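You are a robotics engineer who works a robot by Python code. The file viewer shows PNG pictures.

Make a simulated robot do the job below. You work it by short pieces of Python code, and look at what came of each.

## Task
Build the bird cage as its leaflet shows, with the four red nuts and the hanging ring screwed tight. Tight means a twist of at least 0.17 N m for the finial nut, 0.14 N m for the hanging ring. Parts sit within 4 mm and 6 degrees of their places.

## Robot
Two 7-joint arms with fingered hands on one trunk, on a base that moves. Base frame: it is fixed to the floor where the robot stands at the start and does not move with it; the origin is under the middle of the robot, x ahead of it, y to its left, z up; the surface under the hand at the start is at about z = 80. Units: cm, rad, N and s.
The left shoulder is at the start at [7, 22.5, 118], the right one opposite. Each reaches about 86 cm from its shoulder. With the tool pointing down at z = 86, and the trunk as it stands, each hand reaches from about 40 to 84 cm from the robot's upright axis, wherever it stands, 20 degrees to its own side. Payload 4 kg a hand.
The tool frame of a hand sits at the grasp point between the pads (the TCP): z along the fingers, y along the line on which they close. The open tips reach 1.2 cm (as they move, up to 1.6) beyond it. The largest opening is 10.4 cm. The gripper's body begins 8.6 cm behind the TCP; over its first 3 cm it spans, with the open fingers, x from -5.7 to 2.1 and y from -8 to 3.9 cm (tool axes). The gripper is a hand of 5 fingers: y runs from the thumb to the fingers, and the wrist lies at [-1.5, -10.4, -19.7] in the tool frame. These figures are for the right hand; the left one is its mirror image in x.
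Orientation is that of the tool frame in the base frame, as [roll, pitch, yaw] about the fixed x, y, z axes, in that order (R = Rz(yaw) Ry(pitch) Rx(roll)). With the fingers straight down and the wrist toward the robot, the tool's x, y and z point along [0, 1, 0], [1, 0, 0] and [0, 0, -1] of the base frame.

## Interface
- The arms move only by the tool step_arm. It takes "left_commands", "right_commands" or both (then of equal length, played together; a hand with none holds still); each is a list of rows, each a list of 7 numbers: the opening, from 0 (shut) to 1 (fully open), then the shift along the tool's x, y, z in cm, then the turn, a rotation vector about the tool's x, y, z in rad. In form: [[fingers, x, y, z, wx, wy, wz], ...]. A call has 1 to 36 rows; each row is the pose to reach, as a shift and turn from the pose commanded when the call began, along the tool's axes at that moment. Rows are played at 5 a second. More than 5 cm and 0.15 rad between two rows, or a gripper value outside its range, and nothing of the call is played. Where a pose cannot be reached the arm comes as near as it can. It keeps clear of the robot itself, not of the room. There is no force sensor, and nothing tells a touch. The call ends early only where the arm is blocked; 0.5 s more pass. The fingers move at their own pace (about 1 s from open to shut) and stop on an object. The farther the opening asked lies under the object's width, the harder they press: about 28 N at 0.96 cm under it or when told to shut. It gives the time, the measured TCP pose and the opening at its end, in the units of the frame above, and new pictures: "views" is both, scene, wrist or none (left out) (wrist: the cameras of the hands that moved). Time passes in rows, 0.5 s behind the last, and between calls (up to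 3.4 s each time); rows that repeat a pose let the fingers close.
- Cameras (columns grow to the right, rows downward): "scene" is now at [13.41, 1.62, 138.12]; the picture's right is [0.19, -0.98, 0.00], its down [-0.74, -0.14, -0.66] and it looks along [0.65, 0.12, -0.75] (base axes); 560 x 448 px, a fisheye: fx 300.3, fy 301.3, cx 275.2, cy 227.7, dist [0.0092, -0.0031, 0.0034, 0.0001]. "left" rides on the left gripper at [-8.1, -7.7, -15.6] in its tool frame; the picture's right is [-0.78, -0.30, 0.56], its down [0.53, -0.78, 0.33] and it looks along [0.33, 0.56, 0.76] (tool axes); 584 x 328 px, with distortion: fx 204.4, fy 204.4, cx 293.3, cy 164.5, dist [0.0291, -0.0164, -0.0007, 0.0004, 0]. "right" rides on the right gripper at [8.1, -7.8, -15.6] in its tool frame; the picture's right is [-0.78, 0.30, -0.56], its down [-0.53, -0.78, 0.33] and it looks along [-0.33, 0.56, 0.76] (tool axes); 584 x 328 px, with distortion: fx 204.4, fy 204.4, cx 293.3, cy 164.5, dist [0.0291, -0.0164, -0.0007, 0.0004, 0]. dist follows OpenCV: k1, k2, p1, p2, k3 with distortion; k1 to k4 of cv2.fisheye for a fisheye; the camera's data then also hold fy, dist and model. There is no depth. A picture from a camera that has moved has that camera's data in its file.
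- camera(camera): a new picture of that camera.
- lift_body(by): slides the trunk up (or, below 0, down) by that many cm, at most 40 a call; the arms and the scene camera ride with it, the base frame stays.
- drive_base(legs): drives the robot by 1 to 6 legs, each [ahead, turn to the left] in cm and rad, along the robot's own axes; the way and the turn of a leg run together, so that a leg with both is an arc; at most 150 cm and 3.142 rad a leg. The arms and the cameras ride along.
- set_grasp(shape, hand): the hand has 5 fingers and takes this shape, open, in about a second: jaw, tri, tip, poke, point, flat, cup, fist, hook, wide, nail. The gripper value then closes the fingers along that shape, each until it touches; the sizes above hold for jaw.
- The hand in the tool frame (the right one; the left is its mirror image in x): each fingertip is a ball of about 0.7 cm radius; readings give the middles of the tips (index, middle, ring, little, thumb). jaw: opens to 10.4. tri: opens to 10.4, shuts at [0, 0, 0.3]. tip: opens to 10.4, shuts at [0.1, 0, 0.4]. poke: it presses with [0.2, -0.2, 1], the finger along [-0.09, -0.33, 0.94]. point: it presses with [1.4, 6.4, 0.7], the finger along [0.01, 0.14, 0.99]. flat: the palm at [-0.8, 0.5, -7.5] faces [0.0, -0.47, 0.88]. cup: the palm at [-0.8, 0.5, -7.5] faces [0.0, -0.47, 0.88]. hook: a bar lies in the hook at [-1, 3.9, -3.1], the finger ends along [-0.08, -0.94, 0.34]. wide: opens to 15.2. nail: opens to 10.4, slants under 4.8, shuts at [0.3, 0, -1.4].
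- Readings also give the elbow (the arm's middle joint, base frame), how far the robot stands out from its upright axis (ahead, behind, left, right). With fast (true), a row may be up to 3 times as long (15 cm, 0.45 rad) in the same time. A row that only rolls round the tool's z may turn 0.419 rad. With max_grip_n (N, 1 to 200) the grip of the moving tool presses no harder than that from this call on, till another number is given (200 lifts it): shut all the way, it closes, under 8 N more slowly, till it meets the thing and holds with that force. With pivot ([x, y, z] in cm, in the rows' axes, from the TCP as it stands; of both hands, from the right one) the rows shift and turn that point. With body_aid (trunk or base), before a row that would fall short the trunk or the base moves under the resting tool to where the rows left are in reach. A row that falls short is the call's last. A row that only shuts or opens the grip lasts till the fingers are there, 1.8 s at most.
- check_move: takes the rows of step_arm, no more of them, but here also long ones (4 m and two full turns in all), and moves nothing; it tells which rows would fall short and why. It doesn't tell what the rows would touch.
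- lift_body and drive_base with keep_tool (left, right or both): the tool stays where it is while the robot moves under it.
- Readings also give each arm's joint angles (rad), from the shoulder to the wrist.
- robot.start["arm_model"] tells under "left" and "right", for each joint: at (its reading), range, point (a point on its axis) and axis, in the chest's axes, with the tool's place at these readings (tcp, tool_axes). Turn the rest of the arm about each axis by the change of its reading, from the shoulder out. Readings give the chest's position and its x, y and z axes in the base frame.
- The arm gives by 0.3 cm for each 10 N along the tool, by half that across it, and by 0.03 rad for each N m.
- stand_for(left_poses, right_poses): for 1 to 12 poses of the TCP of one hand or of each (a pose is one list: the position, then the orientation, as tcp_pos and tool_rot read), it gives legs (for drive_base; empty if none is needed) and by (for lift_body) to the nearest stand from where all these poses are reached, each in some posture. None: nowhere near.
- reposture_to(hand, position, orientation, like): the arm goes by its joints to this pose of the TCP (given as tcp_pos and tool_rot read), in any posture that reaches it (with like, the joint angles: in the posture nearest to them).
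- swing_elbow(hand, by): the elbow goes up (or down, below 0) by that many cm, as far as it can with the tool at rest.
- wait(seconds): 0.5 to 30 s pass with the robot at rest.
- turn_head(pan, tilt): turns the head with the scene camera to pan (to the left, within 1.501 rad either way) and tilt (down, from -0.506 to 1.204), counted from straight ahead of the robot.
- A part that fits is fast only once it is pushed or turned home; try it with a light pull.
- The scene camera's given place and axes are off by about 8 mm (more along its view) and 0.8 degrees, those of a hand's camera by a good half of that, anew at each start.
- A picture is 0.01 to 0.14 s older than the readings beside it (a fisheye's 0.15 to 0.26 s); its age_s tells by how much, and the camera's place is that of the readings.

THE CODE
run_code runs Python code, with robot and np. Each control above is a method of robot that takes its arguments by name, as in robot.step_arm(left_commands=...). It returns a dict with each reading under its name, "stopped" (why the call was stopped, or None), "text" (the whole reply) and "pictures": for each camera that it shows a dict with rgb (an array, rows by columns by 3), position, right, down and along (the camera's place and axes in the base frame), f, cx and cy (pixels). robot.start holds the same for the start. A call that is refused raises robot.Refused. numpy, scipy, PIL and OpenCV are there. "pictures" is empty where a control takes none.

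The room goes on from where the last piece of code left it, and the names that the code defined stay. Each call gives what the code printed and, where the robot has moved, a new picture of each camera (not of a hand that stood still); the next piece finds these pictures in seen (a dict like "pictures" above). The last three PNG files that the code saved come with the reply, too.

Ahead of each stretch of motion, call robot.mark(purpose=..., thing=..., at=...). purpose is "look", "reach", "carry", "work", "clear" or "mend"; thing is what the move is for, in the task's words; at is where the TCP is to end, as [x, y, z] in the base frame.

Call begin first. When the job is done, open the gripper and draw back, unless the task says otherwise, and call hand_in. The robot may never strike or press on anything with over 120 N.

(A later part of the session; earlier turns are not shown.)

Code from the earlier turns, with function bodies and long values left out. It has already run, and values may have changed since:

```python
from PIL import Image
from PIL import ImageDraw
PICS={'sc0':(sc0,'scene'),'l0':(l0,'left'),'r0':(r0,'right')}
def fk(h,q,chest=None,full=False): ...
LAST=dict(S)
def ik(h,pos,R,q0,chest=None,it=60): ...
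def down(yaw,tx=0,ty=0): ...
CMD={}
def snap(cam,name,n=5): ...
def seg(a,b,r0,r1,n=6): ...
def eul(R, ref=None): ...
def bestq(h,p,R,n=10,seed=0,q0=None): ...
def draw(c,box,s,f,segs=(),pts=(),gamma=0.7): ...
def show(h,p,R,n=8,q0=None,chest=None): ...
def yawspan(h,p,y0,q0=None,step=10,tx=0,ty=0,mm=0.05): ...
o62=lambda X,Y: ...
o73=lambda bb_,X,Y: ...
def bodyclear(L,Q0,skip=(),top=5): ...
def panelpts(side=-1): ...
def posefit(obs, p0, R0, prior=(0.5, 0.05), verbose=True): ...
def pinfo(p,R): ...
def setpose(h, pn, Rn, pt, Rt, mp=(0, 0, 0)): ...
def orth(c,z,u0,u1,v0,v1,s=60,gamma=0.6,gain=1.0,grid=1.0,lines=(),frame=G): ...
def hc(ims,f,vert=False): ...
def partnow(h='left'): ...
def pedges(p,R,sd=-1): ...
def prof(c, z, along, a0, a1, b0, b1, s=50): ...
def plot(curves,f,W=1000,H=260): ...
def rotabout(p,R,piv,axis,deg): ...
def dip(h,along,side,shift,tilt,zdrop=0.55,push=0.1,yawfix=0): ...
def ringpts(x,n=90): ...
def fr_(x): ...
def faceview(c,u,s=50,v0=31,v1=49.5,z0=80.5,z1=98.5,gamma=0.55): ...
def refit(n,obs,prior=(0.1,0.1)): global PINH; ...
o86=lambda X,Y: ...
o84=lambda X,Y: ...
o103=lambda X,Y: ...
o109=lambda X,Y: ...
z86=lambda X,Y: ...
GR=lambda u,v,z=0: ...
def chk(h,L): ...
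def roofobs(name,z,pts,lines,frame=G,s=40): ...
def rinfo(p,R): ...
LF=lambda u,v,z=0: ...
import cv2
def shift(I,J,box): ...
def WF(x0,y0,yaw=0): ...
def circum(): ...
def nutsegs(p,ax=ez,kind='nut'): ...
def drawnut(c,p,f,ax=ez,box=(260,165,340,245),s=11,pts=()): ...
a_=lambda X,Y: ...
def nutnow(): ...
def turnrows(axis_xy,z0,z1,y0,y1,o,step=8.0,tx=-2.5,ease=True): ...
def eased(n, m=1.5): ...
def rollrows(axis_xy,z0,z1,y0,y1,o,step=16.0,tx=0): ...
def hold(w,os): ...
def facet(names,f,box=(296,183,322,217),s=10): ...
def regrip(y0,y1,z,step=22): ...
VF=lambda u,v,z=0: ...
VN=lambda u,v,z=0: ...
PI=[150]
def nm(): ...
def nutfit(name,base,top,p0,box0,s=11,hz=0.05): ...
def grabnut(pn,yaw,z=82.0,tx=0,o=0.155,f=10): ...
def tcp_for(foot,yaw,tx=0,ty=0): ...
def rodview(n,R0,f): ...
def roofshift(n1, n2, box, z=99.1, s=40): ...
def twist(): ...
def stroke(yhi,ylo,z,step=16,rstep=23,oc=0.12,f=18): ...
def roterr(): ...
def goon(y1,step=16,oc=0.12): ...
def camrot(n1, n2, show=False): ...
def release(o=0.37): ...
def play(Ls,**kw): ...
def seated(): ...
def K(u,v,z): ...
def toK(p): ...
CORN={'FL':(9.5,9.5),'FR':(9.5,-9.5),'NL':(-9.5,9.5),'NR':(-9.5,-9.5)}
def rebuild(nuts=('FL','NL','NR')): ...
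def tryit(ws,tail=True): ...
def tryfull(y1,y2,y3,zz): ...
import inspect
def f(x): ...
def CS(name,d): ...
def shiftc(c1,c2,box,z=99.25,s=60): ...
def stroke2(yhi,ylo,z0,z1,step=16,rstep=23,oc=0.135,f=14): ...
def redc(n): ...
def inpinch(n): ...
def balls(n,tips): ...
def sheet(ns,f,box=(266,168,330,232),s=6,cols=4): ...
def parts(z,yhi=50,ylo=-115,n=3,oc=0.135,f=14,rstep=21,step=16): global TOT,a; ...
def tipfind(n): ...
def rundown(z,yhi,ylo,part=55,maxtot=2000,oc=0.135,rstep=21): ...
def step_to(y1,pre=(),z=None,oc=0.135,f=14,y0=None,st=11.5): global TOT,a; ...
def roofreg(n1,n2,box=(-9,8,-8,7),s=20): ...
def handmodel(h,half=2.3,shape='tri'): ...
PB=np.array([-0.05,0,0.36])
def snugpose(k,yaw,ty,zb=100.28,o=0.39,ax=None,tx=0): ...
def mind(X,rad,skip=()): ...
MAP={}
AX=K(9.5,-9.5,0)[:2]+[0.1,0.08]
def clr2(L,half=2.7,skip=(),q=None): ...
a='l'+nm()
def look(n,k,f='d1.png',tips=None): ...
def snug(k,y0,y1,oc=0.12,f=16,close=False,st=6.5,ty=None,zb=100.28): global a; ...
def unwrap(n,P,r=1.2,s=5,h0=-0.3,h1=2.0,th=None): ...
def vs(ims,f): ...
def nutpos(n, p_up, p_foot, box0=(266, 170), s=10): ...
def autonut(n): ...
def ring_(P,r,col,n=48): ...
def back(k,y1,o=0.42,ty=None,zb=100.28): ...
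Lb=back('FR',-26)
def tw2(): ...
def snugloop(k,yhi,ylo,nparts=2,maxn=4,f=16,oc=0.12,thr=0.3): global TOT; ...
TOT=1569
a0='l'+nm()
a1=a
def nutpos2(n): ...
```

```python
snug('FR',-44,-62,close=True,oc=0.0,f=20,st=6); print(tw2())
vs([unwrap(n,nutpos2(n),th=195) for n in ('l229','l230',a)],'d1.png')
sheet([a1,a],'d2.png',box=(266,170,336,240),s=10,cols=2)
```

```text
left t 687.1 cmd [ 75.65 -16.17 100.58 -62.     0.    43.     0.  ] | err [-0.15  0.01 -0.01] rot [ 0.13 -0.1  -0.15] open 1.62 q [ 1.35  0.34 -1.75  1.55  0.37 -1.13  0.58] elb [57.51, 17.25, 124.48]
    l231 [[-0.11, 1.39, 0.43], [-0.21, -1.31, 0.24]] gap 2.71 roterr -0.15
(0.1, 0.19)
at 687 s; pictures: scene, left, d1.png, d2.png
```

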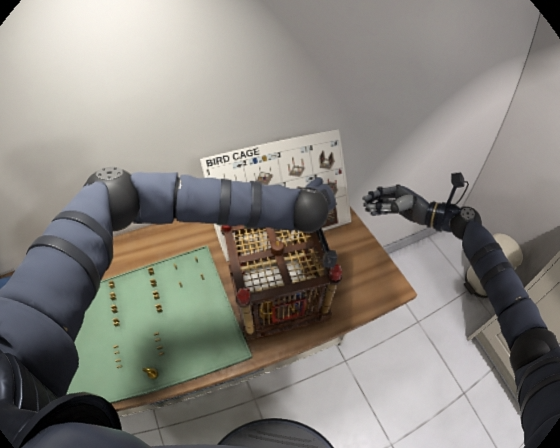

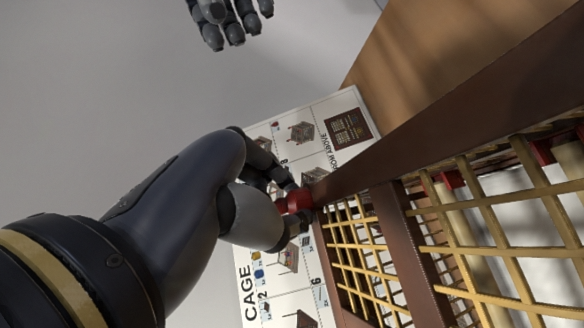

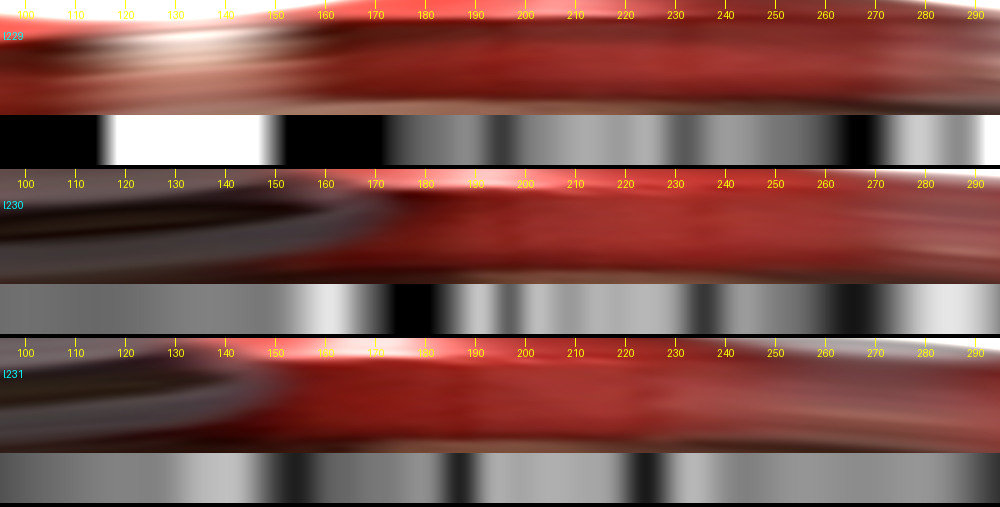

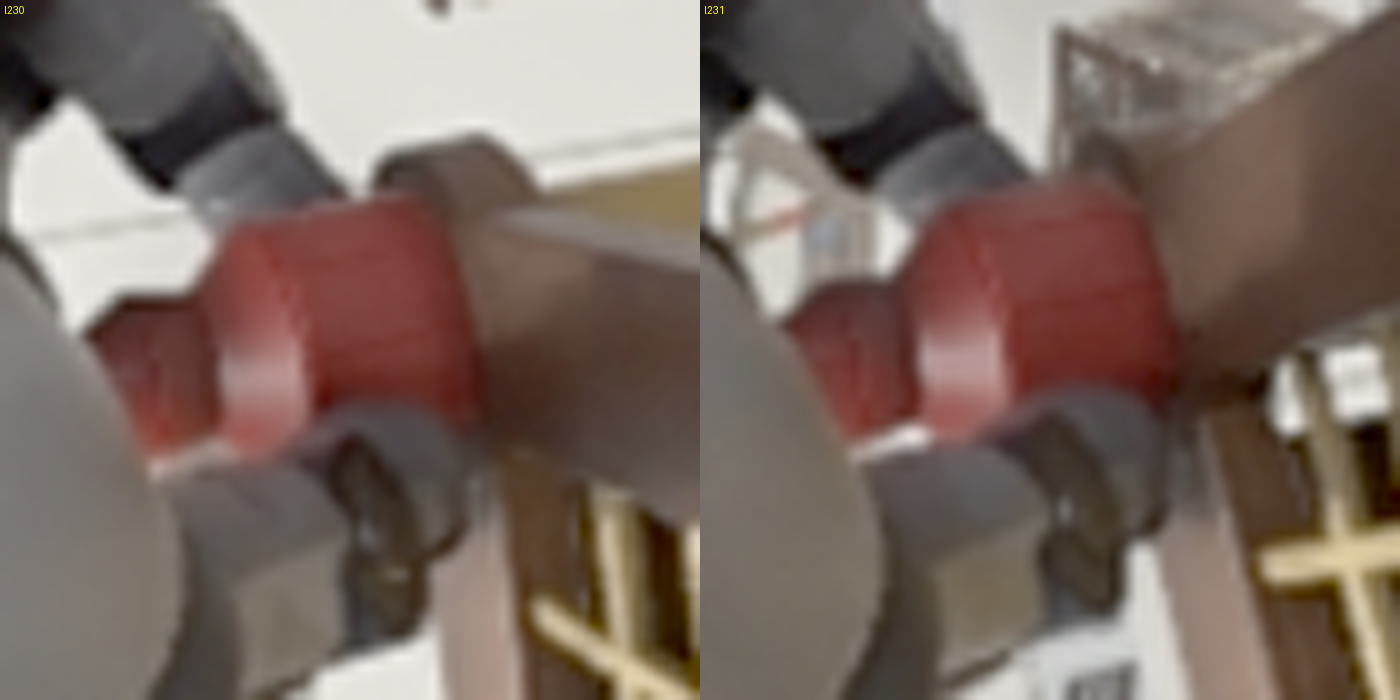

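```python
a1=a
snug('FR',-62,-80,oc=0.0,st=6); print(tw2()); a2=a
snug('FR',-80,-98,oc=0.0,st=6); print(tw2()); a3=a; TOT=1677+72
def redim(ns,f,box=(284,184,320,220),s=14):
    ims=[]
    for n in ns:
        im=PICS[n][0]['rgb'][box[1]:box[3],box[0]:box[2]].astype(np.float32); im=cv2.resize(im,None,fx=s,fy=s,interpolation=cv2.INTER_CUBIC)
        g=im.sum(2); k=np.zeros((61,61),np.float32); cv2.line(k,(0,36),(60,24),1,3); k/=k.sum(); g=cv2.filter2D(g,-1,k); g=(g-cv2.GaussianBlur(g,(0,0),22))/(cv2.GaussianBlur(g,(0,0),22)+10)
        A=np.clip(255*(np.clip(im,0,255)/255)**0.5,0,255).astype(np.uint8); B=np.repeat(np.clip(128+g*1100,0,255)[...,None],3,2).astype(np.uint8)
        I=Image.fromarray(np.vstack([A,B])); ImageDraw.Draw(I).text((4,4),n,fill='yellow'); ims.append(I)
    hc(ims,f)
redim([a1,a2,a3],'d1.png')
```

```text
left t 688.5 cmd [ 75.63 -16.11 100.58 -80.     0.    43.     0.  ] | err [-0.14 -0.01  0.04] rot [-0.08  0.07 -0.09] open 1.29 q [ 1.38  0.47 -1.79  1.62  0.4  -0.81  0.38] elb [57.37, 21.19, 125.38]
    l232 [[-0.05, 1.36, 0.37], [-0.23, -1.2, 0.16]] gap 2.57 roterr -0.09
(0.18, 0.21)
left t 689.7 cmd [ 75.63 -16.05 100.58 -98.     0.    43.     0.  ] | err [-0.08  0.01  0.1 ] rot [-0.08 -0.42 -0.16] open 1.29 q [ 1.5   0.55 -1.94  1.6   0.56 -0.42  0.14] elb [57.53, 23.78, 128.37]
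    l233 [[0.04, 1.44, 0.4], [-0.22, -1.09, 0.23]] gap 2.55 roterr -0.16
(0.26, 0.17)
at 690 s; pictures: scene, left, d1.png
```

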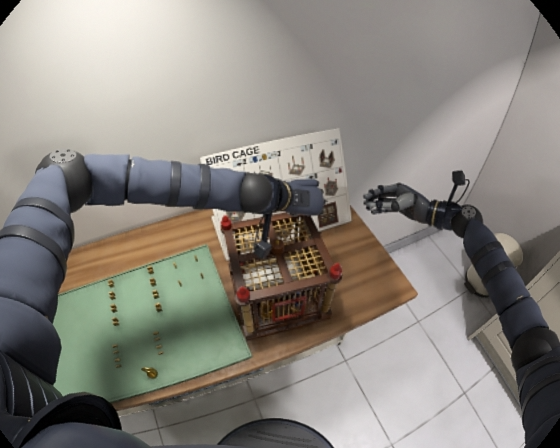

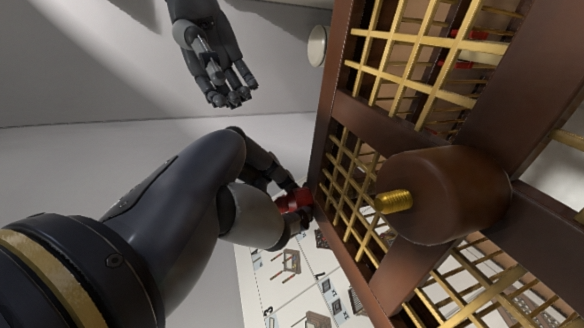

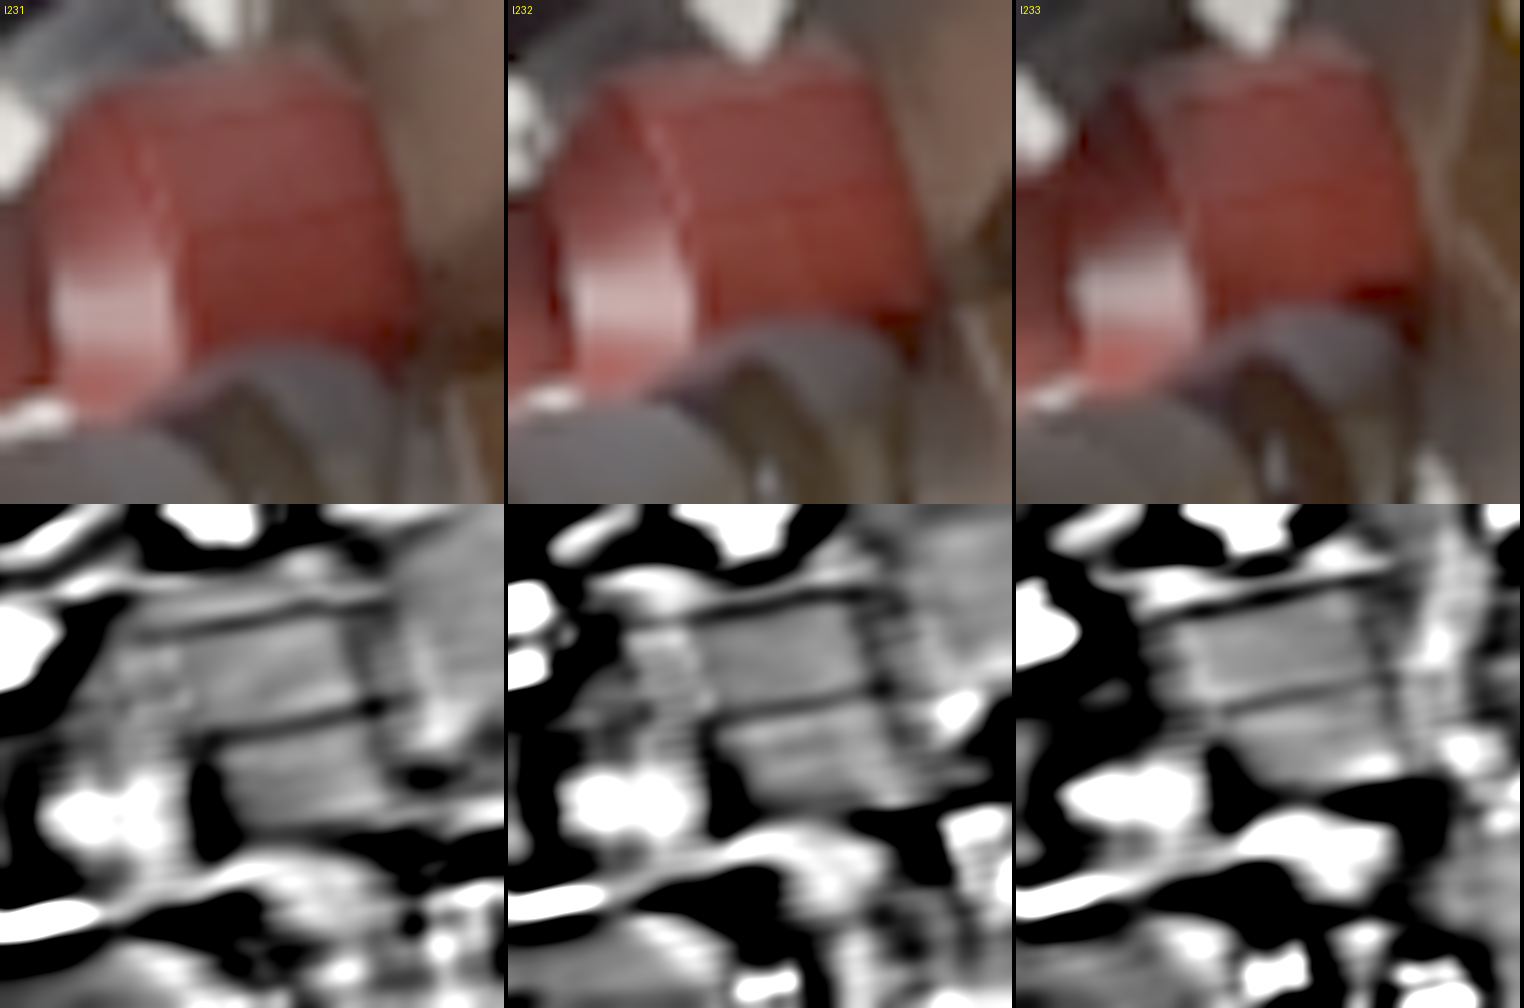

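```python
def rel2(o=0.42):
    a_='l'+str(PI[0]); r0=roterr(); play({'left':np.array(hold(CMD['left'],[o]))}); b_='l'+nm(); snap('left',b_); rv,_=camrot(b_,a_); print('roterr',r0,'->',roterr(),'torque by camera',round(np.radians(rv[2])/0.03,2),LAST['left_fingertips'][0],LAST['left_fingertips'][4]); return b_
b=rel2()
redim([a3,b],'d1.png')
```

```text
left t 691.3 cmd [ 75.63 -16.05 100.58 -98.     0.    43.     0.42] | err [-0.04 -0.03 -0.05] rot [ 0.05 -0.38 -0.09] open 4.41 q [ 1.5   0.54 -1.94  1.6   0.56 -0.41  0.13] elb [57.47, 23.81, 128.44]
l234 l233 pts 65 0 rot [-0.02 -0.16  0.1 ] tcp shift [-0.55 -0.32  0.49] med res 0.02
roterr -0.16 -> -0.09 torque by camera 0.06 [0.0, 2.93, 0.42] [0.05, -2.93, 0.33]
at 691 s; pictures: scene, left, d1.png
```

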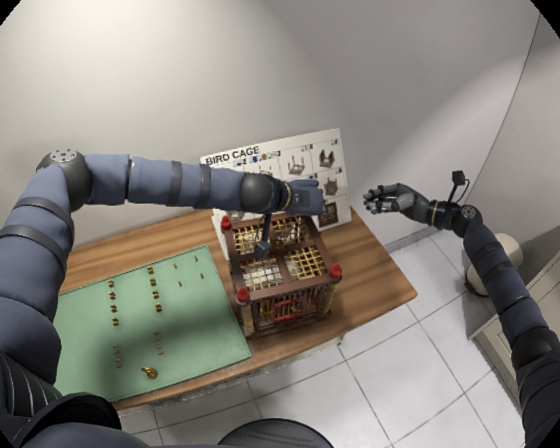

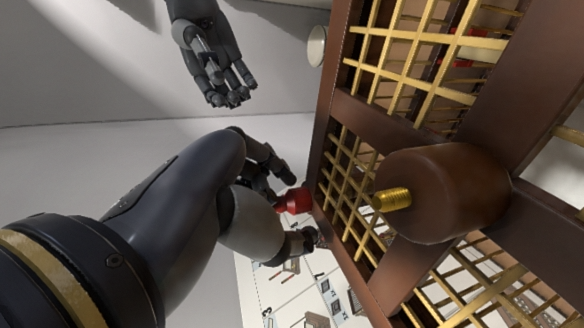

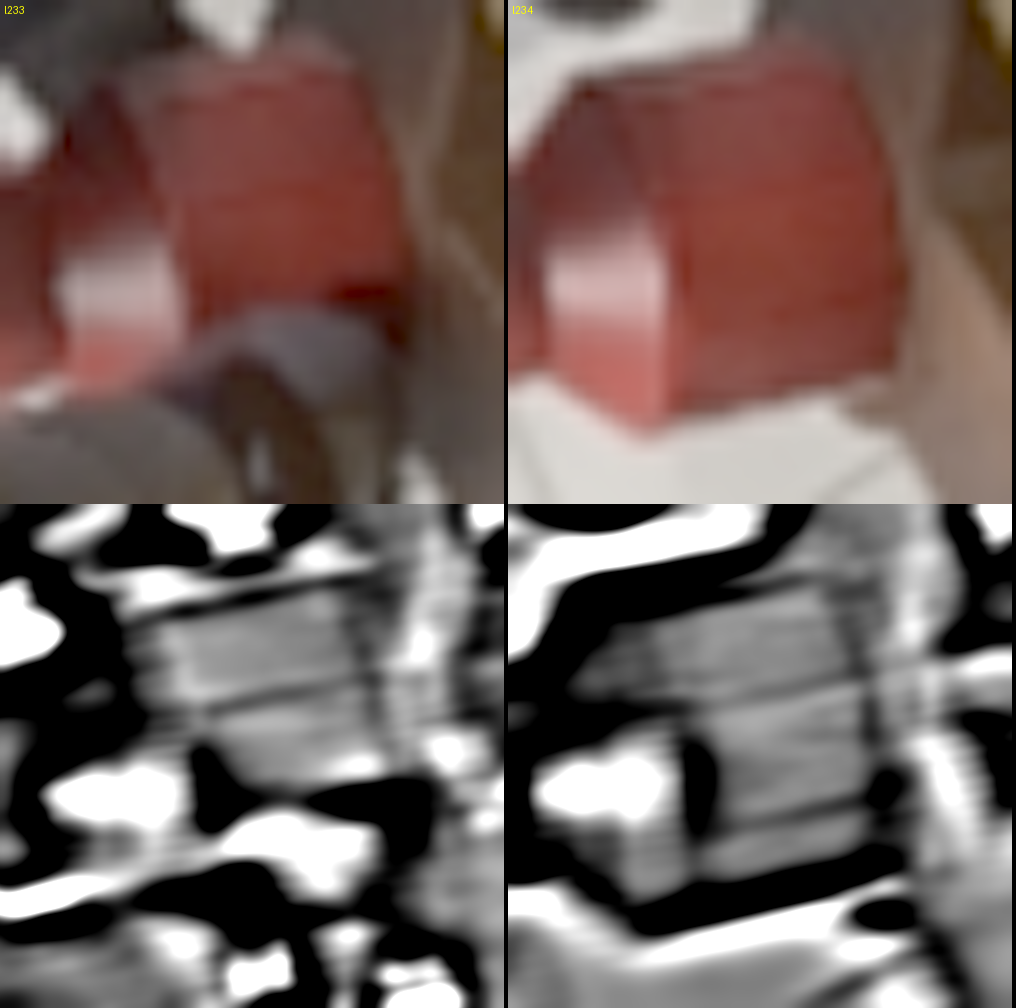

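```python
Lb=back('FR',-26)[1:]
play({'left':np.array(Lb)}); a0='l'+nm(); snap('left',a0); ns=[a0]
for y0,y1 in ((-26,-44),(-44,-62)):
    ns.append(snug('FR',y0,y1,close=(y0==-26),oc=0.0,f=22,st=6)); print(tw2())
    if tw2()[0]>0.6: break
redim(ns,'d1.png')
```

```text
left t 693.5 cmd [ 75.75 -16.26 100.58 -26.     0.    43.     0.42] | err [-0.09 -0.15 -0.25] rot [ 0.01  0.21 -0.11] open 4.41 q [ 1.29  0.03 -1.64  1.14  0.42 -1.58  0.81] elb [55.04, 7.07, 122.2]
left t 696.0 cmd [ 75.69 -16.23 100.58 -44.     0.    43.     0.  ] | err [-0.2  -0.13  0.14] rot [ 0.01 -0.28  0.  ] open 1.63 q [ 1.3   0.19 -1.68  1.39  0.37 -1.41  0.7 ] elb [56.56, 12.36, 122.56]
    l236 [[-0.09, 1.24, 0.25], [-0.12, -1.23, 0.06]] gap 2.48 roterr 0.0
(0.03, 0.19)
left t 697.1 cmd [ 75.65 -16.17 100.58 -62.     0.    43.     0.  ] | err [-0.02  0.06  0.17] rot [ 0.43 -0.32  0.18] open 1.56 q [ 1.34  0.34 -1.73  1.55  0.36 -1.15  0.56] elb [57.42, 17.12, 123.74]
    l237 [[-0.05, 1.4, 0.4], [-0.38, -1.27, 0.1]] gap 2.71 roterr 0.18
(0.33, 0.3)
at 697 s; pictures: scene, left, d1.png
```

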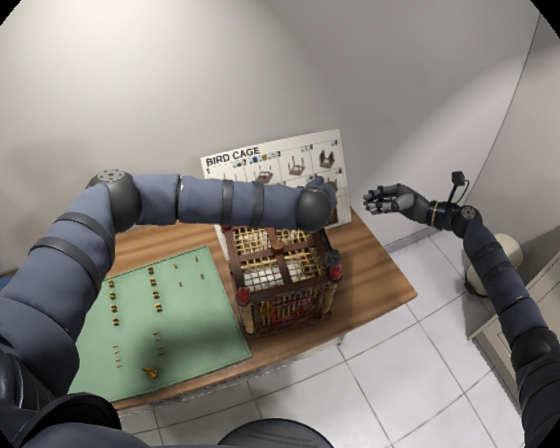

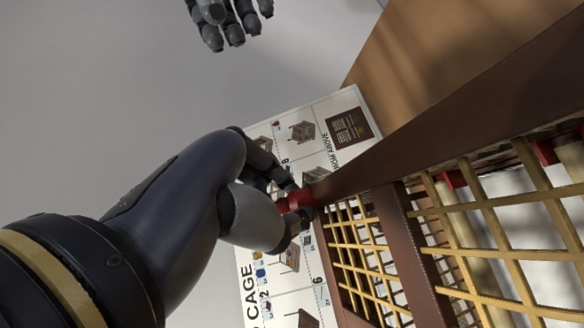

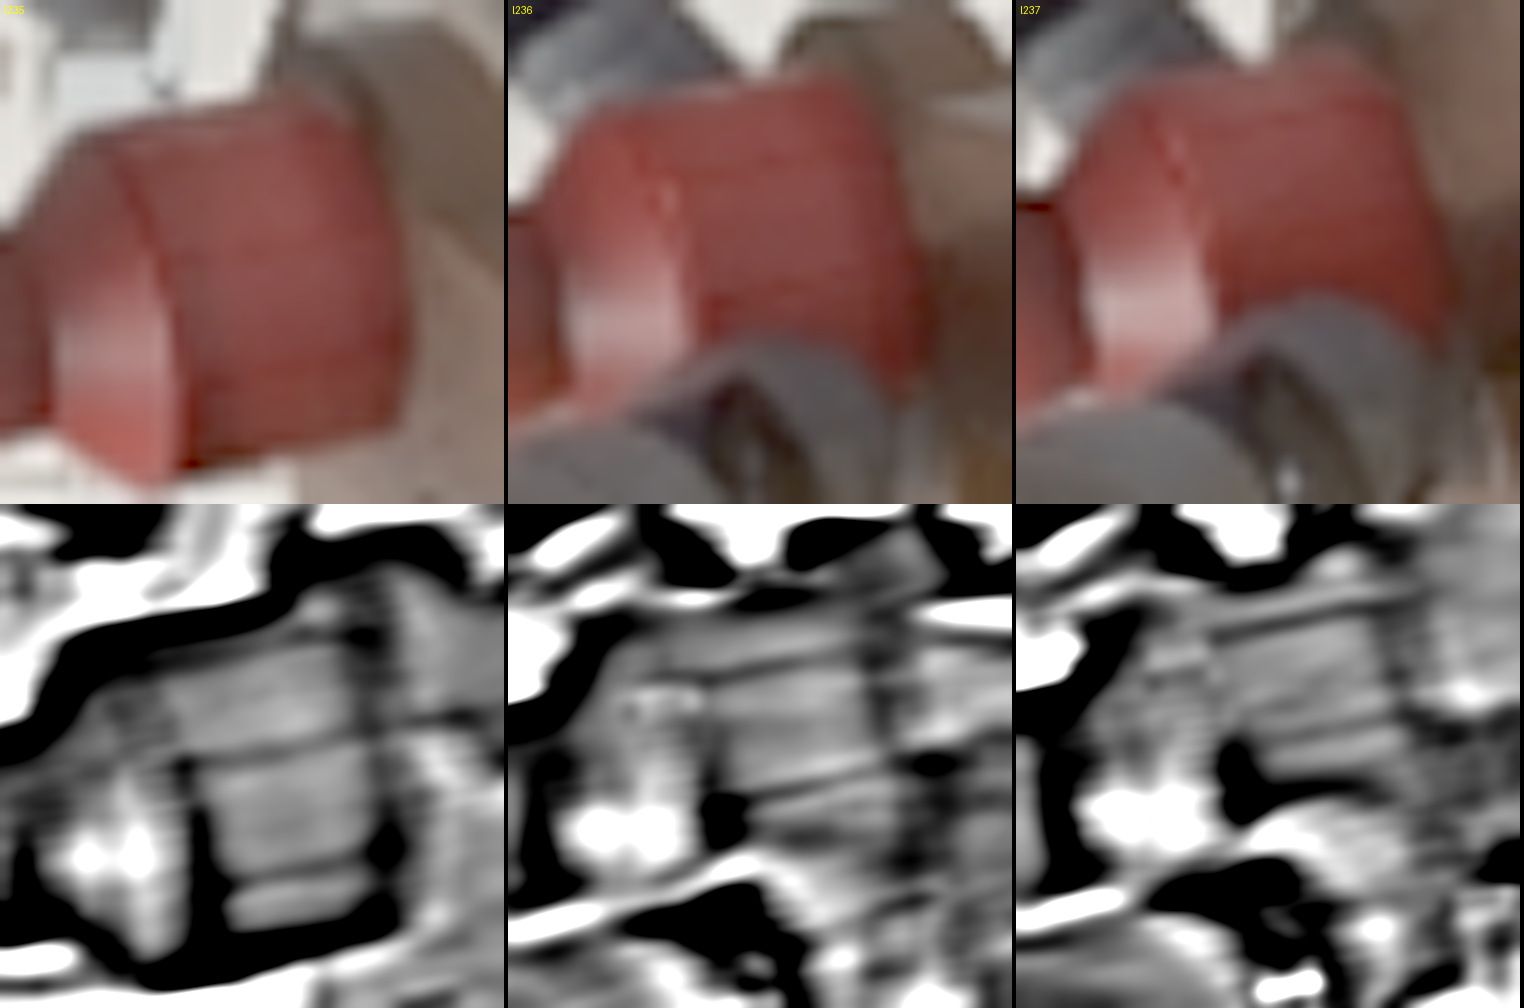

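```python
ns=[a]
for y0,y1 in ((-62,-74),(-74,-86)):
    ns.append(snug('FR',y0,y1,oc=0.0,st=6)); print(tw2())
    if tw2()[0]>0.7: break
redim(ns,'d1.png')
```

```text
left t 698.1 cmd [ 75.64 -16.13 100.58 -74.     0.    43.     0.  ] | err [-0.1  -0.08  0.21] rot [ 0.2  -0.15  0.18] open 1.01 q [ 1.37  0.43 -1.77  1.61  0.39 -0.94  0.44] elb [57.5, 20.21, 124.88]
    l238 [[-0.03, 1.42, 0.49], [-0.62, -1.11, 0.17]] gap 2.62 roterr 0.18
(0.59, 0.32)
left t 699.0 cmd [ 75.63 -16.09 100.58 -86.     0.    43.     0.  ] | err [-0.02  0.04  0.27] rot [ 0.39 -0.46  0.29] open 0.83 q [ 1.41  0.5  -1.81  1.62  0.44 -0.71  0.29] elb [57.46, 22.31, 126.14]
    l239 [[-0.03, 1.42, 0.49], [-0.73, -1.04, 0.23]] gap 2.57 roterr 0.29
(0.7, 0.26)
at 699 s; pictures: scene, left, d1.png
```

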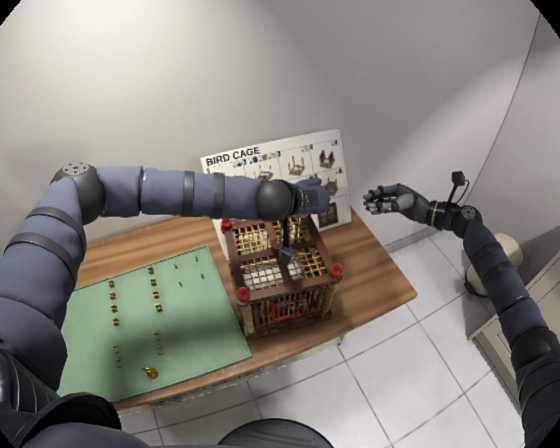

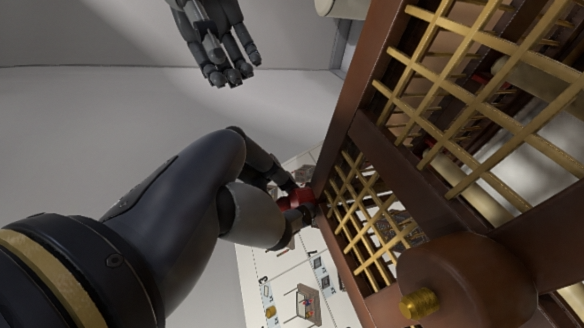

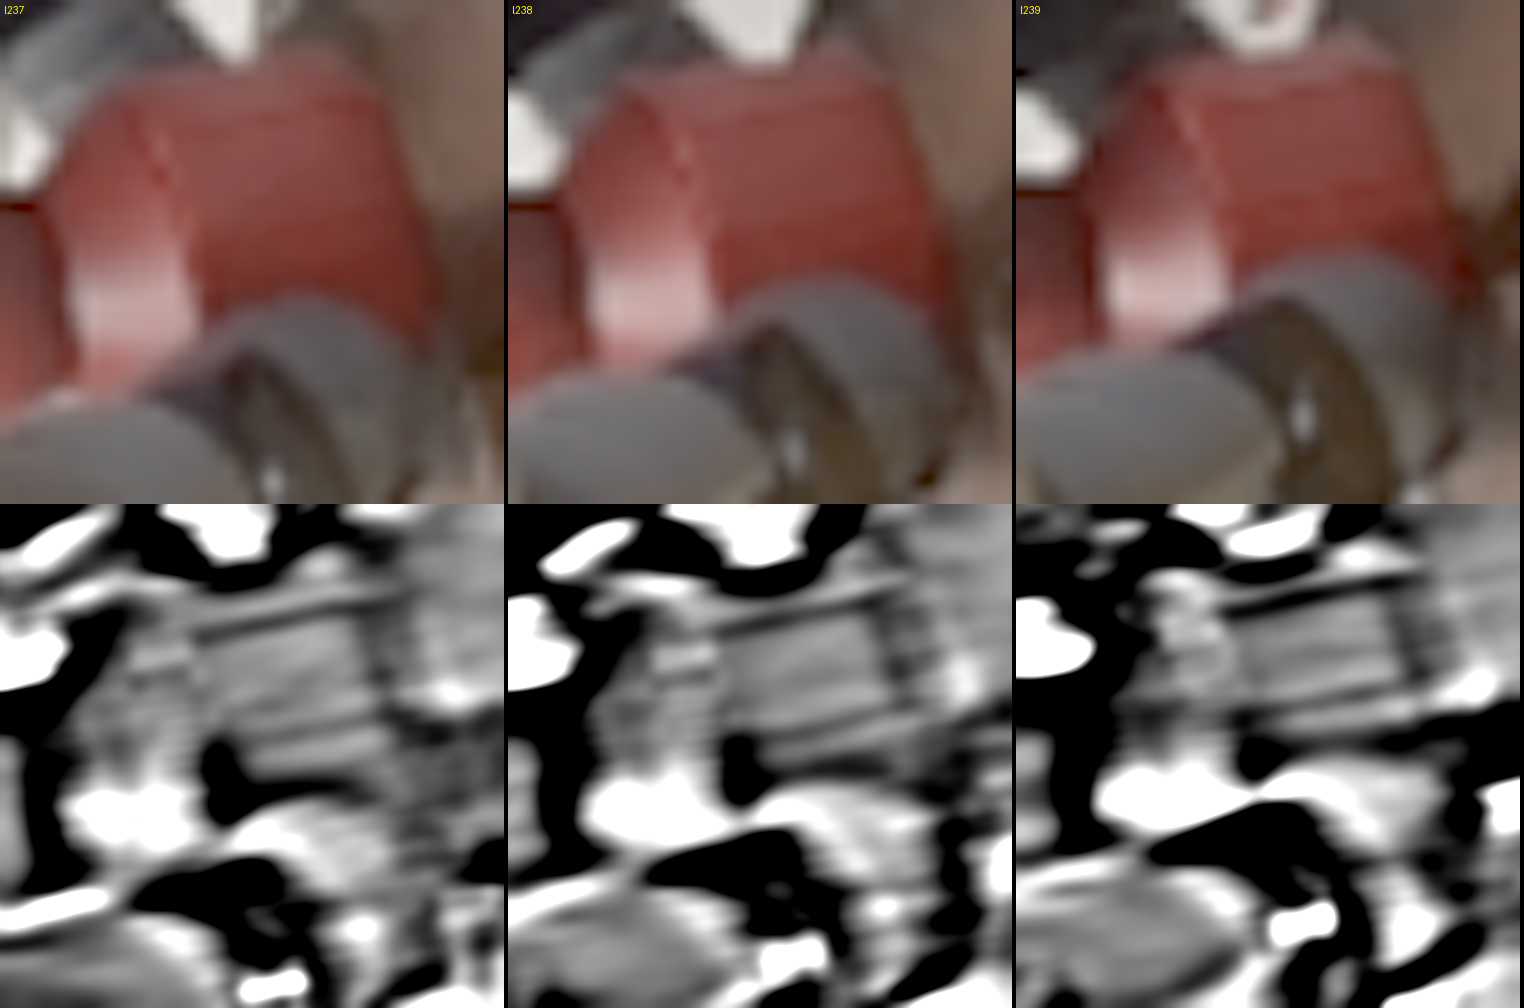

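```python
a3=a
b=rel2()
redim([a3,b],'d1.png')
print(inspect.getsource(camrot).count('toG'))
hc([Image.fromarray(PICS[n][0]['rgb']) for n in (a3,b)],'d2.png')
```

```text
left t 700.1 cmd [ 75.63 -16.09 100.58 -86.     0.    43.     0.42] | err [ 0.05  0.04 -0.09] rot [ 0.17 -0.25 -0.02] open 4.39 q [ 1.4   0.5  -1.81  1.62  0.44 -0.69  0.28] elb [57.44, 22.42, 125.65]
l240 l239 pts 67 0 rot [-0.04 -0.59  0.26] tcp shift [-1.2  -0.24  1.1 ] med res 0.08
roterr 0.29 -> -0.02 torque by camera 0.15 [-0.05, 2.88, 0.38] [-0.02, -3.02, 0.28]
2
at 700 s; pictures: scene, left, d1.png, d2.png
```

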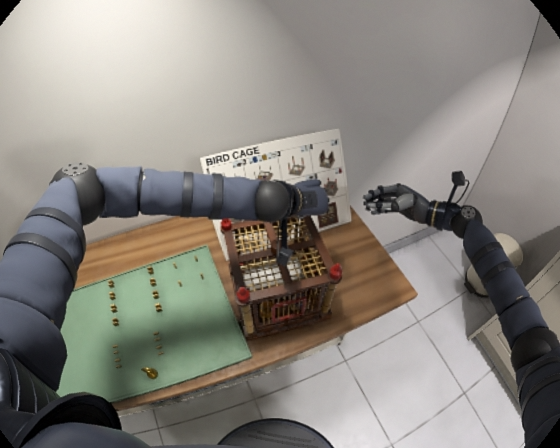

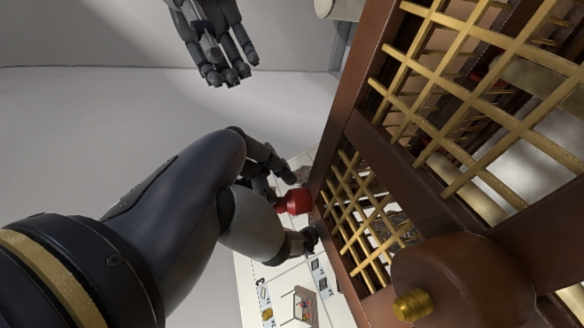

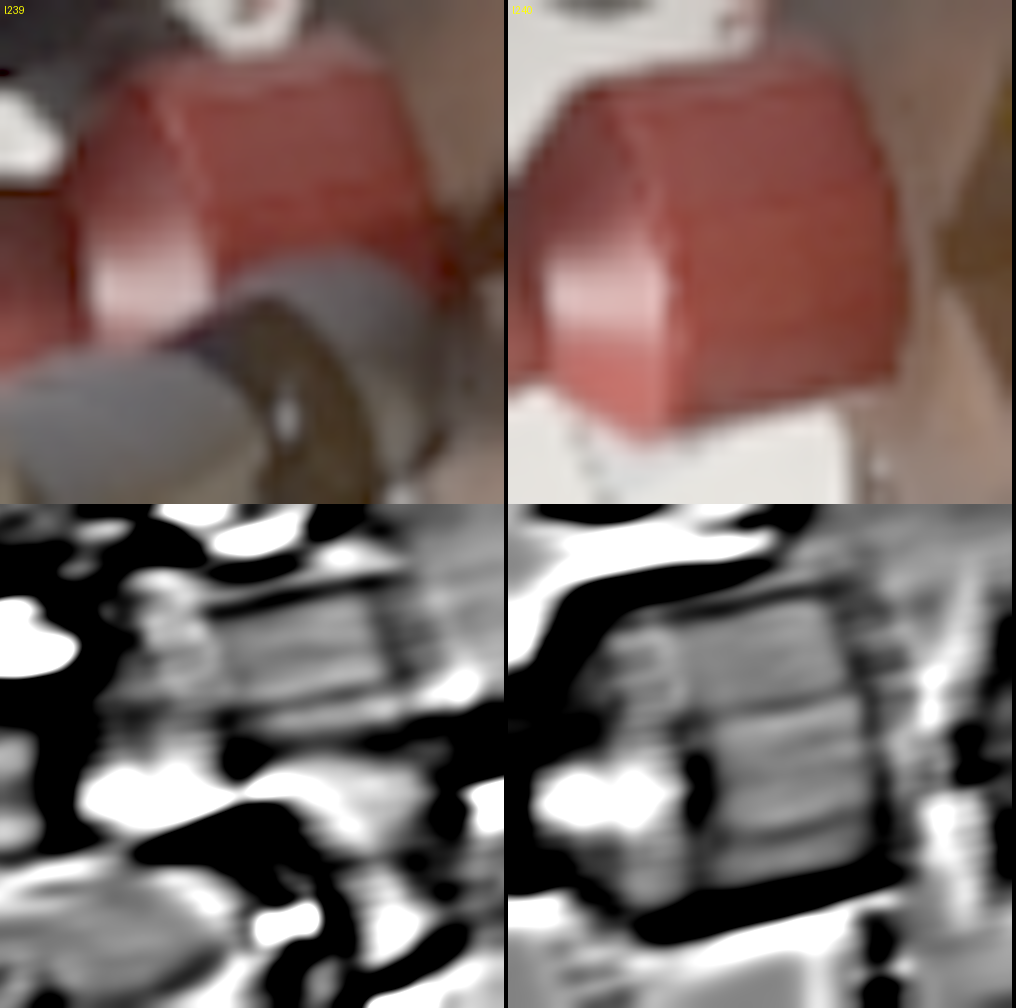

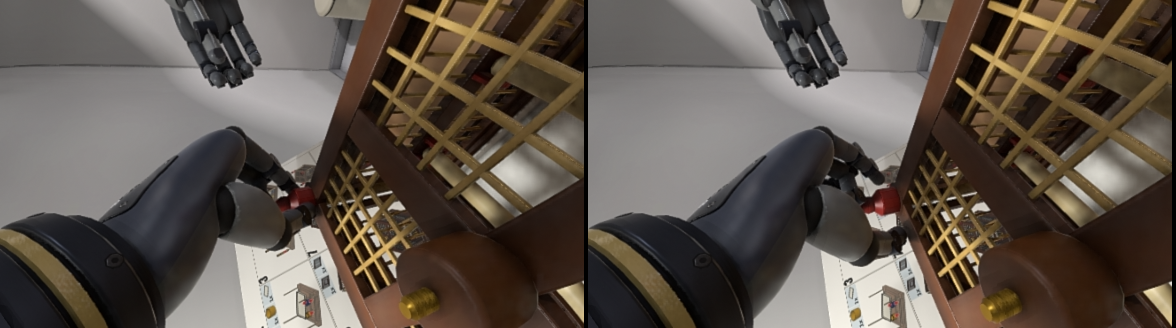

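```python
PBH={'left':np.array([-0.05,0,0.36]),'right':np.array([0.05,0,0.36])}
def sp(h,P,yaw,ty,o=0.42,tx=0): return np.r_[np.array(P)-down(yaw,tx,ty)@PBH[h],yaw,tx,ty,o]
def scan(h,k,ty,yaws,n=4):
    hm=handmodel(h,2.7,'tip'); far=hm[hm[:,2]<-1.5]; row=[]; q0=np.array(LAST[h+'_joint angles'])
    for yaw in yaws:
        w=sp(h,K(*CORN[k],100.28),yaw,ty); R=down(*w[3:6]); d,nn,i=mind(far[:,:3]@R.T+w[:3],far[:,3],skip=('nut'+k,)); best=None
        if d>0.3:
            for mg,q in bestq(h,w[:3],R,n=n):
                pts=fk(h,q,None,True)[2]; arm=np.array(seg(pts[3],pts[5],4.8,3.4,10)); da=min(mind(arm[:,:3],arm[:,3])[0],(arm[:,2]-arm[:,3]).min()-81)
                if da>1.5 and (best is None or mg>best[0]): best=(mg,q,np.linalg.norm(pts[5]-pts[1]))
        MAP[h,k,ty,yaw]=best
        row.append('%d:%s'%(yaw,'c(%s)'%nn[:5] if d<=0.3 else ('-' if best is None else '%.1f/%+.1f/%d[%.1f]'%(best[0],best[1][5],best[2],d))))
    print(h,k,ty,' '.join(row))
for k in ('FR','NR'):
    for ty in (75,): scan('right',k,ty,range(45,-136,-15))
for k in ('NL','FL'):
    for ty in (-75,75): scan('left',k,ty,range(180,-181,-15))
```

```text
right FR 75 45:- 30:- 15:- 0:0.4/-0.8/61[1.0] -15:0.1/+0.5/56[0.6] -30:0.6/-0.5/52[0.6] -45:c(nutNR) -60:c(nutNR) -75:c(roof_) -90:c(roof_) -105:c(boss) -120:c(roof_) -135:c(roof_)
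right NR 75 45:0.1/-1.5/60[0.6] 30:0.2/-1.1/56[1.3] 15:0.3/-0.8/51[1.7] 0:0.5/-0.5/46[2.3] -15:0.7/-0.1/41[2.6] -30:0.5/+0.4/38[2.6] -45:0.2/+0.5/36[2.6] -60:0.2/-1.6/36[2.4] -75:0.1/-1.9/37[1.7] -90:- -105:- -120:- -135:c(nutNL)
left NL -75 180:c(roof_) 165:c(nutNR) 150:c(nutNR) 135:- 120:- 105:0.1/-1.9/44[1.3] 90:0.2/-1.7/40[1.9] 75:0.4/+1.4/36[2.6] 60:0.3/+1.2/32[2.6] 45:0.2/-0.8/30[2.6] 30:0.2/-0.4/29[2.6] 15:0.2/-0.2/30[2.1] 0:0.3/-0.7/32[1.5] -15:0.4/-0.4/36[1.2] -30:c(roof_) -45:c(roof_) -60:c(roof_) -75:c(roof_) -90:c(roof_) -105:c(nutFL) -120:c(roof_) -135:c(boss) -150:c(boss) -165:c(roof_) -180:c(roof_)
left NL 75 180:0.8/+1.2/46[1.1] 165:0.5/+1.5/50[0.7] 150:0.3/+1.7/53[0.7] 135:- 120:c(wall_) 105:c(wall_) 90:c(wall_) 75:c(wall_) 60:c(wall_) 45:c(wall_) 30:c(tubeN) 15:- 0:0.1/-1.9/48[0.5] -15:0.2/-1.7/43[0.5] -30:0.3/-1.6/39[0.5] -45:0.4/-1.4/35[0.5] -60:0.3/-1.5/31[0.7] -75:0.2/-1.3/28[1.3] -90:0.1/-1.1/27[2.0] -105:0.1/-0.8/27[2.4] -120:0.2/-0.4/29[2.5] -135:0.3/-0.4/33[2.4] -150:0.5/+0.7/37[2.4] -165:0.7/+1.0/41[1.7] -180:0.8/+1.2/46[1.1]
left FL -75 180:c(roof_) 165:c(nutFR) 150:c(roof_) 135:c(roof_) 120:c(boss) 105:c(roof_) 90:c(roof_) 75:c(nutNL) 60:c(nutNL) 45:0.5/-0.5/38[0.7] 30:0.6/-0.4/39[0.7] 15:0.7/-0.2/42[1.2] 0:0.9/-0.4/46[1.9] -15:0.9/+0.5/50[2.5] -30:0.8/-1.2/55[2.6] -45:0.6/+1.3/60[2.6] -60:- -75:- -90:c(leaf_) -105:c(leaf_) -120:c(leaf_) -135:c(leaf_) -150:c(roof_) -165:c(roof_) -180:c(roof_)
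left FL 75 180:0.1/+1.9/62[1.9] 165:- 150:- 135:c(leaf_) 120:c(leaf_) 105:c(leaf_) 90:c(leaf_) 75:c(leaf_) 60:- 45:- 30:c(wall_) 15:c(wall_) 0:c(wall_) -15:c(wall_) -30:c(wall_) -45:c(wall_) -60:c(tubeN) -75:0.5/-1.0/37[0.5] -90:0.5/-0.7/37[0.5] -105:0.6/-0.4/39[0.5] -120:0.7/+0.4/43[0.5] -135:1.0/+0.7/48[0.5] -150:1.0/+1.0/53[0.7] -165:0.6/+1.4/58[1.3] -180:0.1/+1.9/62[1.9]
at 700 s; pictures: none, as the robot has not moved
```

```python
scan('right','NL',72,range(30,-121,-15))
def clr3(h,L,half=2.7,skip=(),q=None,verbose=True):
    hm=handmodel(h,half,'tip'); q=np.array(LAST[h+'_joint angles']) if q is None else q; worst=(9,); mgs=9; j6=[]; emax=0; ws=99; dq=0
    for i,w in enumerate(L):
        R=down(*w[3:6]); q1,e,er,mg=ik(h,w[:3],R,q,it=11); dq=max(dq,np.abs(q1-q).max()) if i else 0; q=q1; mgs=min(mgs,mg); j6.append(q[5]); emax=max(emax,e)
        pts=fk(h,q,None,True)[2]; arm=np.array(seg(pts[3],pts[5],4.8,3.4,10)); ws=min(ws,np.linalg.norm(pts[5]-pts[1])); h_=hm[hm[:,2]<-1.0]
        d,n,j=mind(np.r_[h_[:,:3]@R.T+w[:3],arm[:,:3]],np.r_[h_[:,3],arm[:,3]],skip)
        if d<worst[0]: worst=(round(float(d),2),str(n),i,'arm' if j>=len(h_) else h_[j,:3].round(1).tolist())
    if verbose: print('worst',worst,'margin',round(mgs,2),'ikerr',round(emax,2),'j6',np.round(j6[::max(1,len(j6)//6)],1),'dq',round(dq,2),'wrist-sh',round(ws),'q',q.round(2),'elb',pts[3].round(0))
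    return q
for h,k,ty,y0,y1 in (('right','FR',72,8,-36),('right','NR',72,35,-10),('right','NL',72,-15,-60),('left','FL',68,-68,-112)):
    P=K(*CORN[k],100.28); L=[sp(h,P,y,ty) for y in np.linspace(y0,y1,8)]; print(h,k)
    for mg,q in sorted(bestq(h,L[0][:3],down(*L[0][3:6]),n=6),key=lambda a:-a[0])[:3]: print('  q0',q.round(2),end=' '); clr3(h,L,skip=('nut'+k,),q=q)
print(LAST['right_joint angles'],LAST['left_joint angles'])
```

```text
right NL 72 30:c(nutNR) 15:c(roof_) 0:c(roof_) -15:c(roof_) -30:c(roof_) -45:0.2/-1.7/38[0.7] -60:0.0/-2.0/40[1.4] -75:- -90:- -105:- -120:-
right FR
  q0 [ 1.28  0.07 -2.28  0.44 -2.51 -0.99 -0.7 ] worst (0.72, 'roof_0', 4, [-0.0, -3.9, -2.2]) margin 0.14 ikerr 0.0 j6 [-1.  -0.8 -0.6 -0.4 -0.2  0.1  0.3  0.4] dq 0.59 wrist-sh 51 q [ 0.43  0.1  -0.55  1.41 -2.72  0.41 -1.88] elb [ 26. -32. 102.]
right NR
  q0 [ 1.47  0.38 -2.41  1.07 -2.68 -1.18 -0.96] worst (1.35, 'roof_0', 0, [0.4, 3.5, -2.2]) margin 0.16 ikerr 0.0 j6 [-1.2 -1.  -0.9 -0.8 -0.6 -0.5 -0.4 -0.2] dq 0.31 wrist-sh 43 q [ 1.    0.9  -1.69  1.81 -1.99 -0.19 -1.86] elb [ 22. -54. 119.]
right NL
  q0 [-0.06  0.13 -0.66  1.98 -2.61  0.59 -2.22] worst (-1.17, 'roof_11', 0, [-2.8, 3.0, -4.2]) margin 0.01 ikerr 10.47 j6 [0.6 0.6 0.6 0.5 0.4 0.3 0.2 0. ] dq 0.22 wrist-sh 37 q [-0.85 -0.39 -0.52  1.94 -2.85  0.03 -2.91] elb [ -5.  -6. 110.]
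  q0 [-0.06  0.13 -0.66  1.98 -2.61  0.59 -2.22] worst (-1.17, 'roof_11', 0, [-2.8, 3.0, -4.2]) margin 0.01 ikerr 10.47 j6 [0.6 0.6 0.6 0.5 0.4 0.3 0.2 0. ] dq 0.22 wrist-sh 37 q [-0.85 -0.39 -0.52  1.94 -2.85  0.03 -2.91] elb [ -5.  -6. 110.]
  q0 [-0.06  0.13 -0.66  1.98 -2.62  0.59 -2.22] worst (-1.17, 'roof_11', 0, [-2.8, 3.0, -4.2]) margin 0.01 ikerr 10.47 j6 [0.6 0.6 0.6 0.5 0.4 0.3 0.2 0. ] dq 0.22 wrist-sh 37 q [-0.85 -0.39 -0.52  1.94 -2.85  0.03 -2.91] elb [ -5.  -6. 110.]
left FL
  q0 [ 0.86  0.88 -1.5   2.05 -0.38 -1.18  0.34] worst (0.55, 'discNL_4', 0, [-8.6, -8.4, -16.6]) margin 0.45 ikerr 0.0 j6 [-1.2 -1.  -0.9 -0.7 -0.5 -0.3 -0.2  0.1] dq 0.26 wrist-sh 36 q [ 0.55  1.14 -1.04  1.88 -0.86  0.07  0.58] elb [ 42.  43. 119.]
  q0 [ 0.83  0.88 -1.46  2.05 -0.38 -1.17  0.32] worst (0.55, 'discNL_4', 0, [-8.6, -8.4, -16.6]) margin 0.45 ikerr 0.0 j6 [-1.2 -1.  -0.9 -0.7 -0.5 -0.3 -0.2  0.1] dq 0.22 wrist-sh 36 q [ 0.56  1.15 -1.05  1.88 -0.8   0.06  0.53] elb [ 42.  43. 119.]
  q0 [ 0.8   0.88 -1.43  2.05 -0.38 -1.17  0.3 ] worst (0.55, 'discNL_4', 0, [-8.6, -8.4, -16.6]) margin 0.45 ikerr 0.0 j6 [-1.2 -1.  -0.9 -0.7 -0.5 -0.3 -0.2  0.1] dq 0.21 wrist-sh 36 q [ 0.56  1.15 -1.06  1.88 -0.76  0.06  0.49] elb [ 42.  43. 119.]
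[0.791, 0.545, -0.75, 1.133, -1.094, 0.833, -2.883] [1.403, 0.504, -1.81, 1.62, 0.443, -0.693, 0.284]
at 700 s; pictures: none, as the robot has not moved
```

```python
FWD=0.2
def snugpose(k,yaw,ty,zb=100.28,o=0.39,ax=None,tx=0):
    P=np.r_[ax,zb]+FWD*np.array([-np.sin(np.radians(yaw)),np.cos(np.radians(yaw)),0])*np.sign(ty)
    return np.r_[P-down(yaw,tx,ty)@PB,yaw,tx,ty,o]
def snug(k,y0,y1,oc=0.0,f=22,close=False,st=6.5,ty=None,zb=100.28):
    global a
    ty=CMD['left'][5] if ty is None else ty; n=int(np.ceil(abs(y1-y0)/st))
    L=hold(CMD['left'],[oc]*3) if close else []
    L+=[snugpose(k,y0+(y1-y0)*(i+1)/n,ty,ax=AX,o=oc,zb=zb) for i in range(n)]
    play({'left':np.array(L)},**({'max_grip_n':f} if close else {})); a='l'+nm(); snap('left',a); T=np.array(LAST['left_fingertips'])[[0,4]]; print('   ',a,T.tolist(),'gap',np.linalg.norm(T[0]-T[1]).round(2),'roterr',roterr(),'twist',tw2()); return a
AX=np.array([75.82,-16.1])
Lb=back('FR',-38,ty=44)[1:]; q=clr3('left',Lb,skip=('nutFR',))
play({'left':np.array(Lb)}); a0='l'+nm(); snap('left',a0); ns=[a0]
for y0,y1 in ((-38,-56),(-56,-68)):
    ns.append(snug('FR',y0,y1,close=(y0==-38),f=24,st=6))
    if tw2()[0]>0.8: break
redim(ns,'d1.png')
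```

```text
worst (1.02, 'nutNR', 3, [-8.6, -8.4, -16.6]) margin 0.5 ikerr 0.0 j6 [-0.9 -1.  -1.2 -1.3 -1.4 -1.5] dq 0.16 wrist-sh 47 q [ 1.23  0.14 -1.56  1.31  0.29 -1.5   0.66] elb [ 56.  11. 120.]
left t 702.4 cmd [ 75.81 -16.11 100.57 -38.     0.    44.     0.42] | err [ 0.03 -0.13 -0.03] rot [-0.06  0.29  0.04] open 4.39 q [ 1.28  0.14 -1.65  1.31  0.36 -1.48  0.72] elb [55.8, 10.65, 122.26]
left t 705.3 cmd [ 75.81 -16.11 100.57 -56.     0.    44.     0.  ] | err [ 0.2  -0.13  0.2 ] rot [-0.03 -0.3  -0.09] open 1.07 q [ 1.32  0.29 -1.71  1.5   0.34 -1.24  0.6 ] elb [57.05, 15.47, 123.02]
    l242 [[-0.3, 0.12, -0.06], [0.31, -0.12, -0.32]] gap 0.71 roterr -0.09 twist (-0.61, 0.26)
left t 706.9 cmd [ 75.81 -16.11 100.57 -68.     0.    44.     0.  ] | err [ 0.26 -0.35  0.37] rot [ 0.05 -0.29  0.05] open 0.26 q [ 1.35  0.38 -1.75  1.57  0.34 -1.04  0.5 ] elb [57.51, 18.22, 124.23]
    l243 [[-0.41, -0.58, -0.14], [0.57, 0.46, -0.35]] gap 1.44 roterr 0.05 twist (-0.98, 0.21)
at 707 s; pictures: scene, left, d1.png
```

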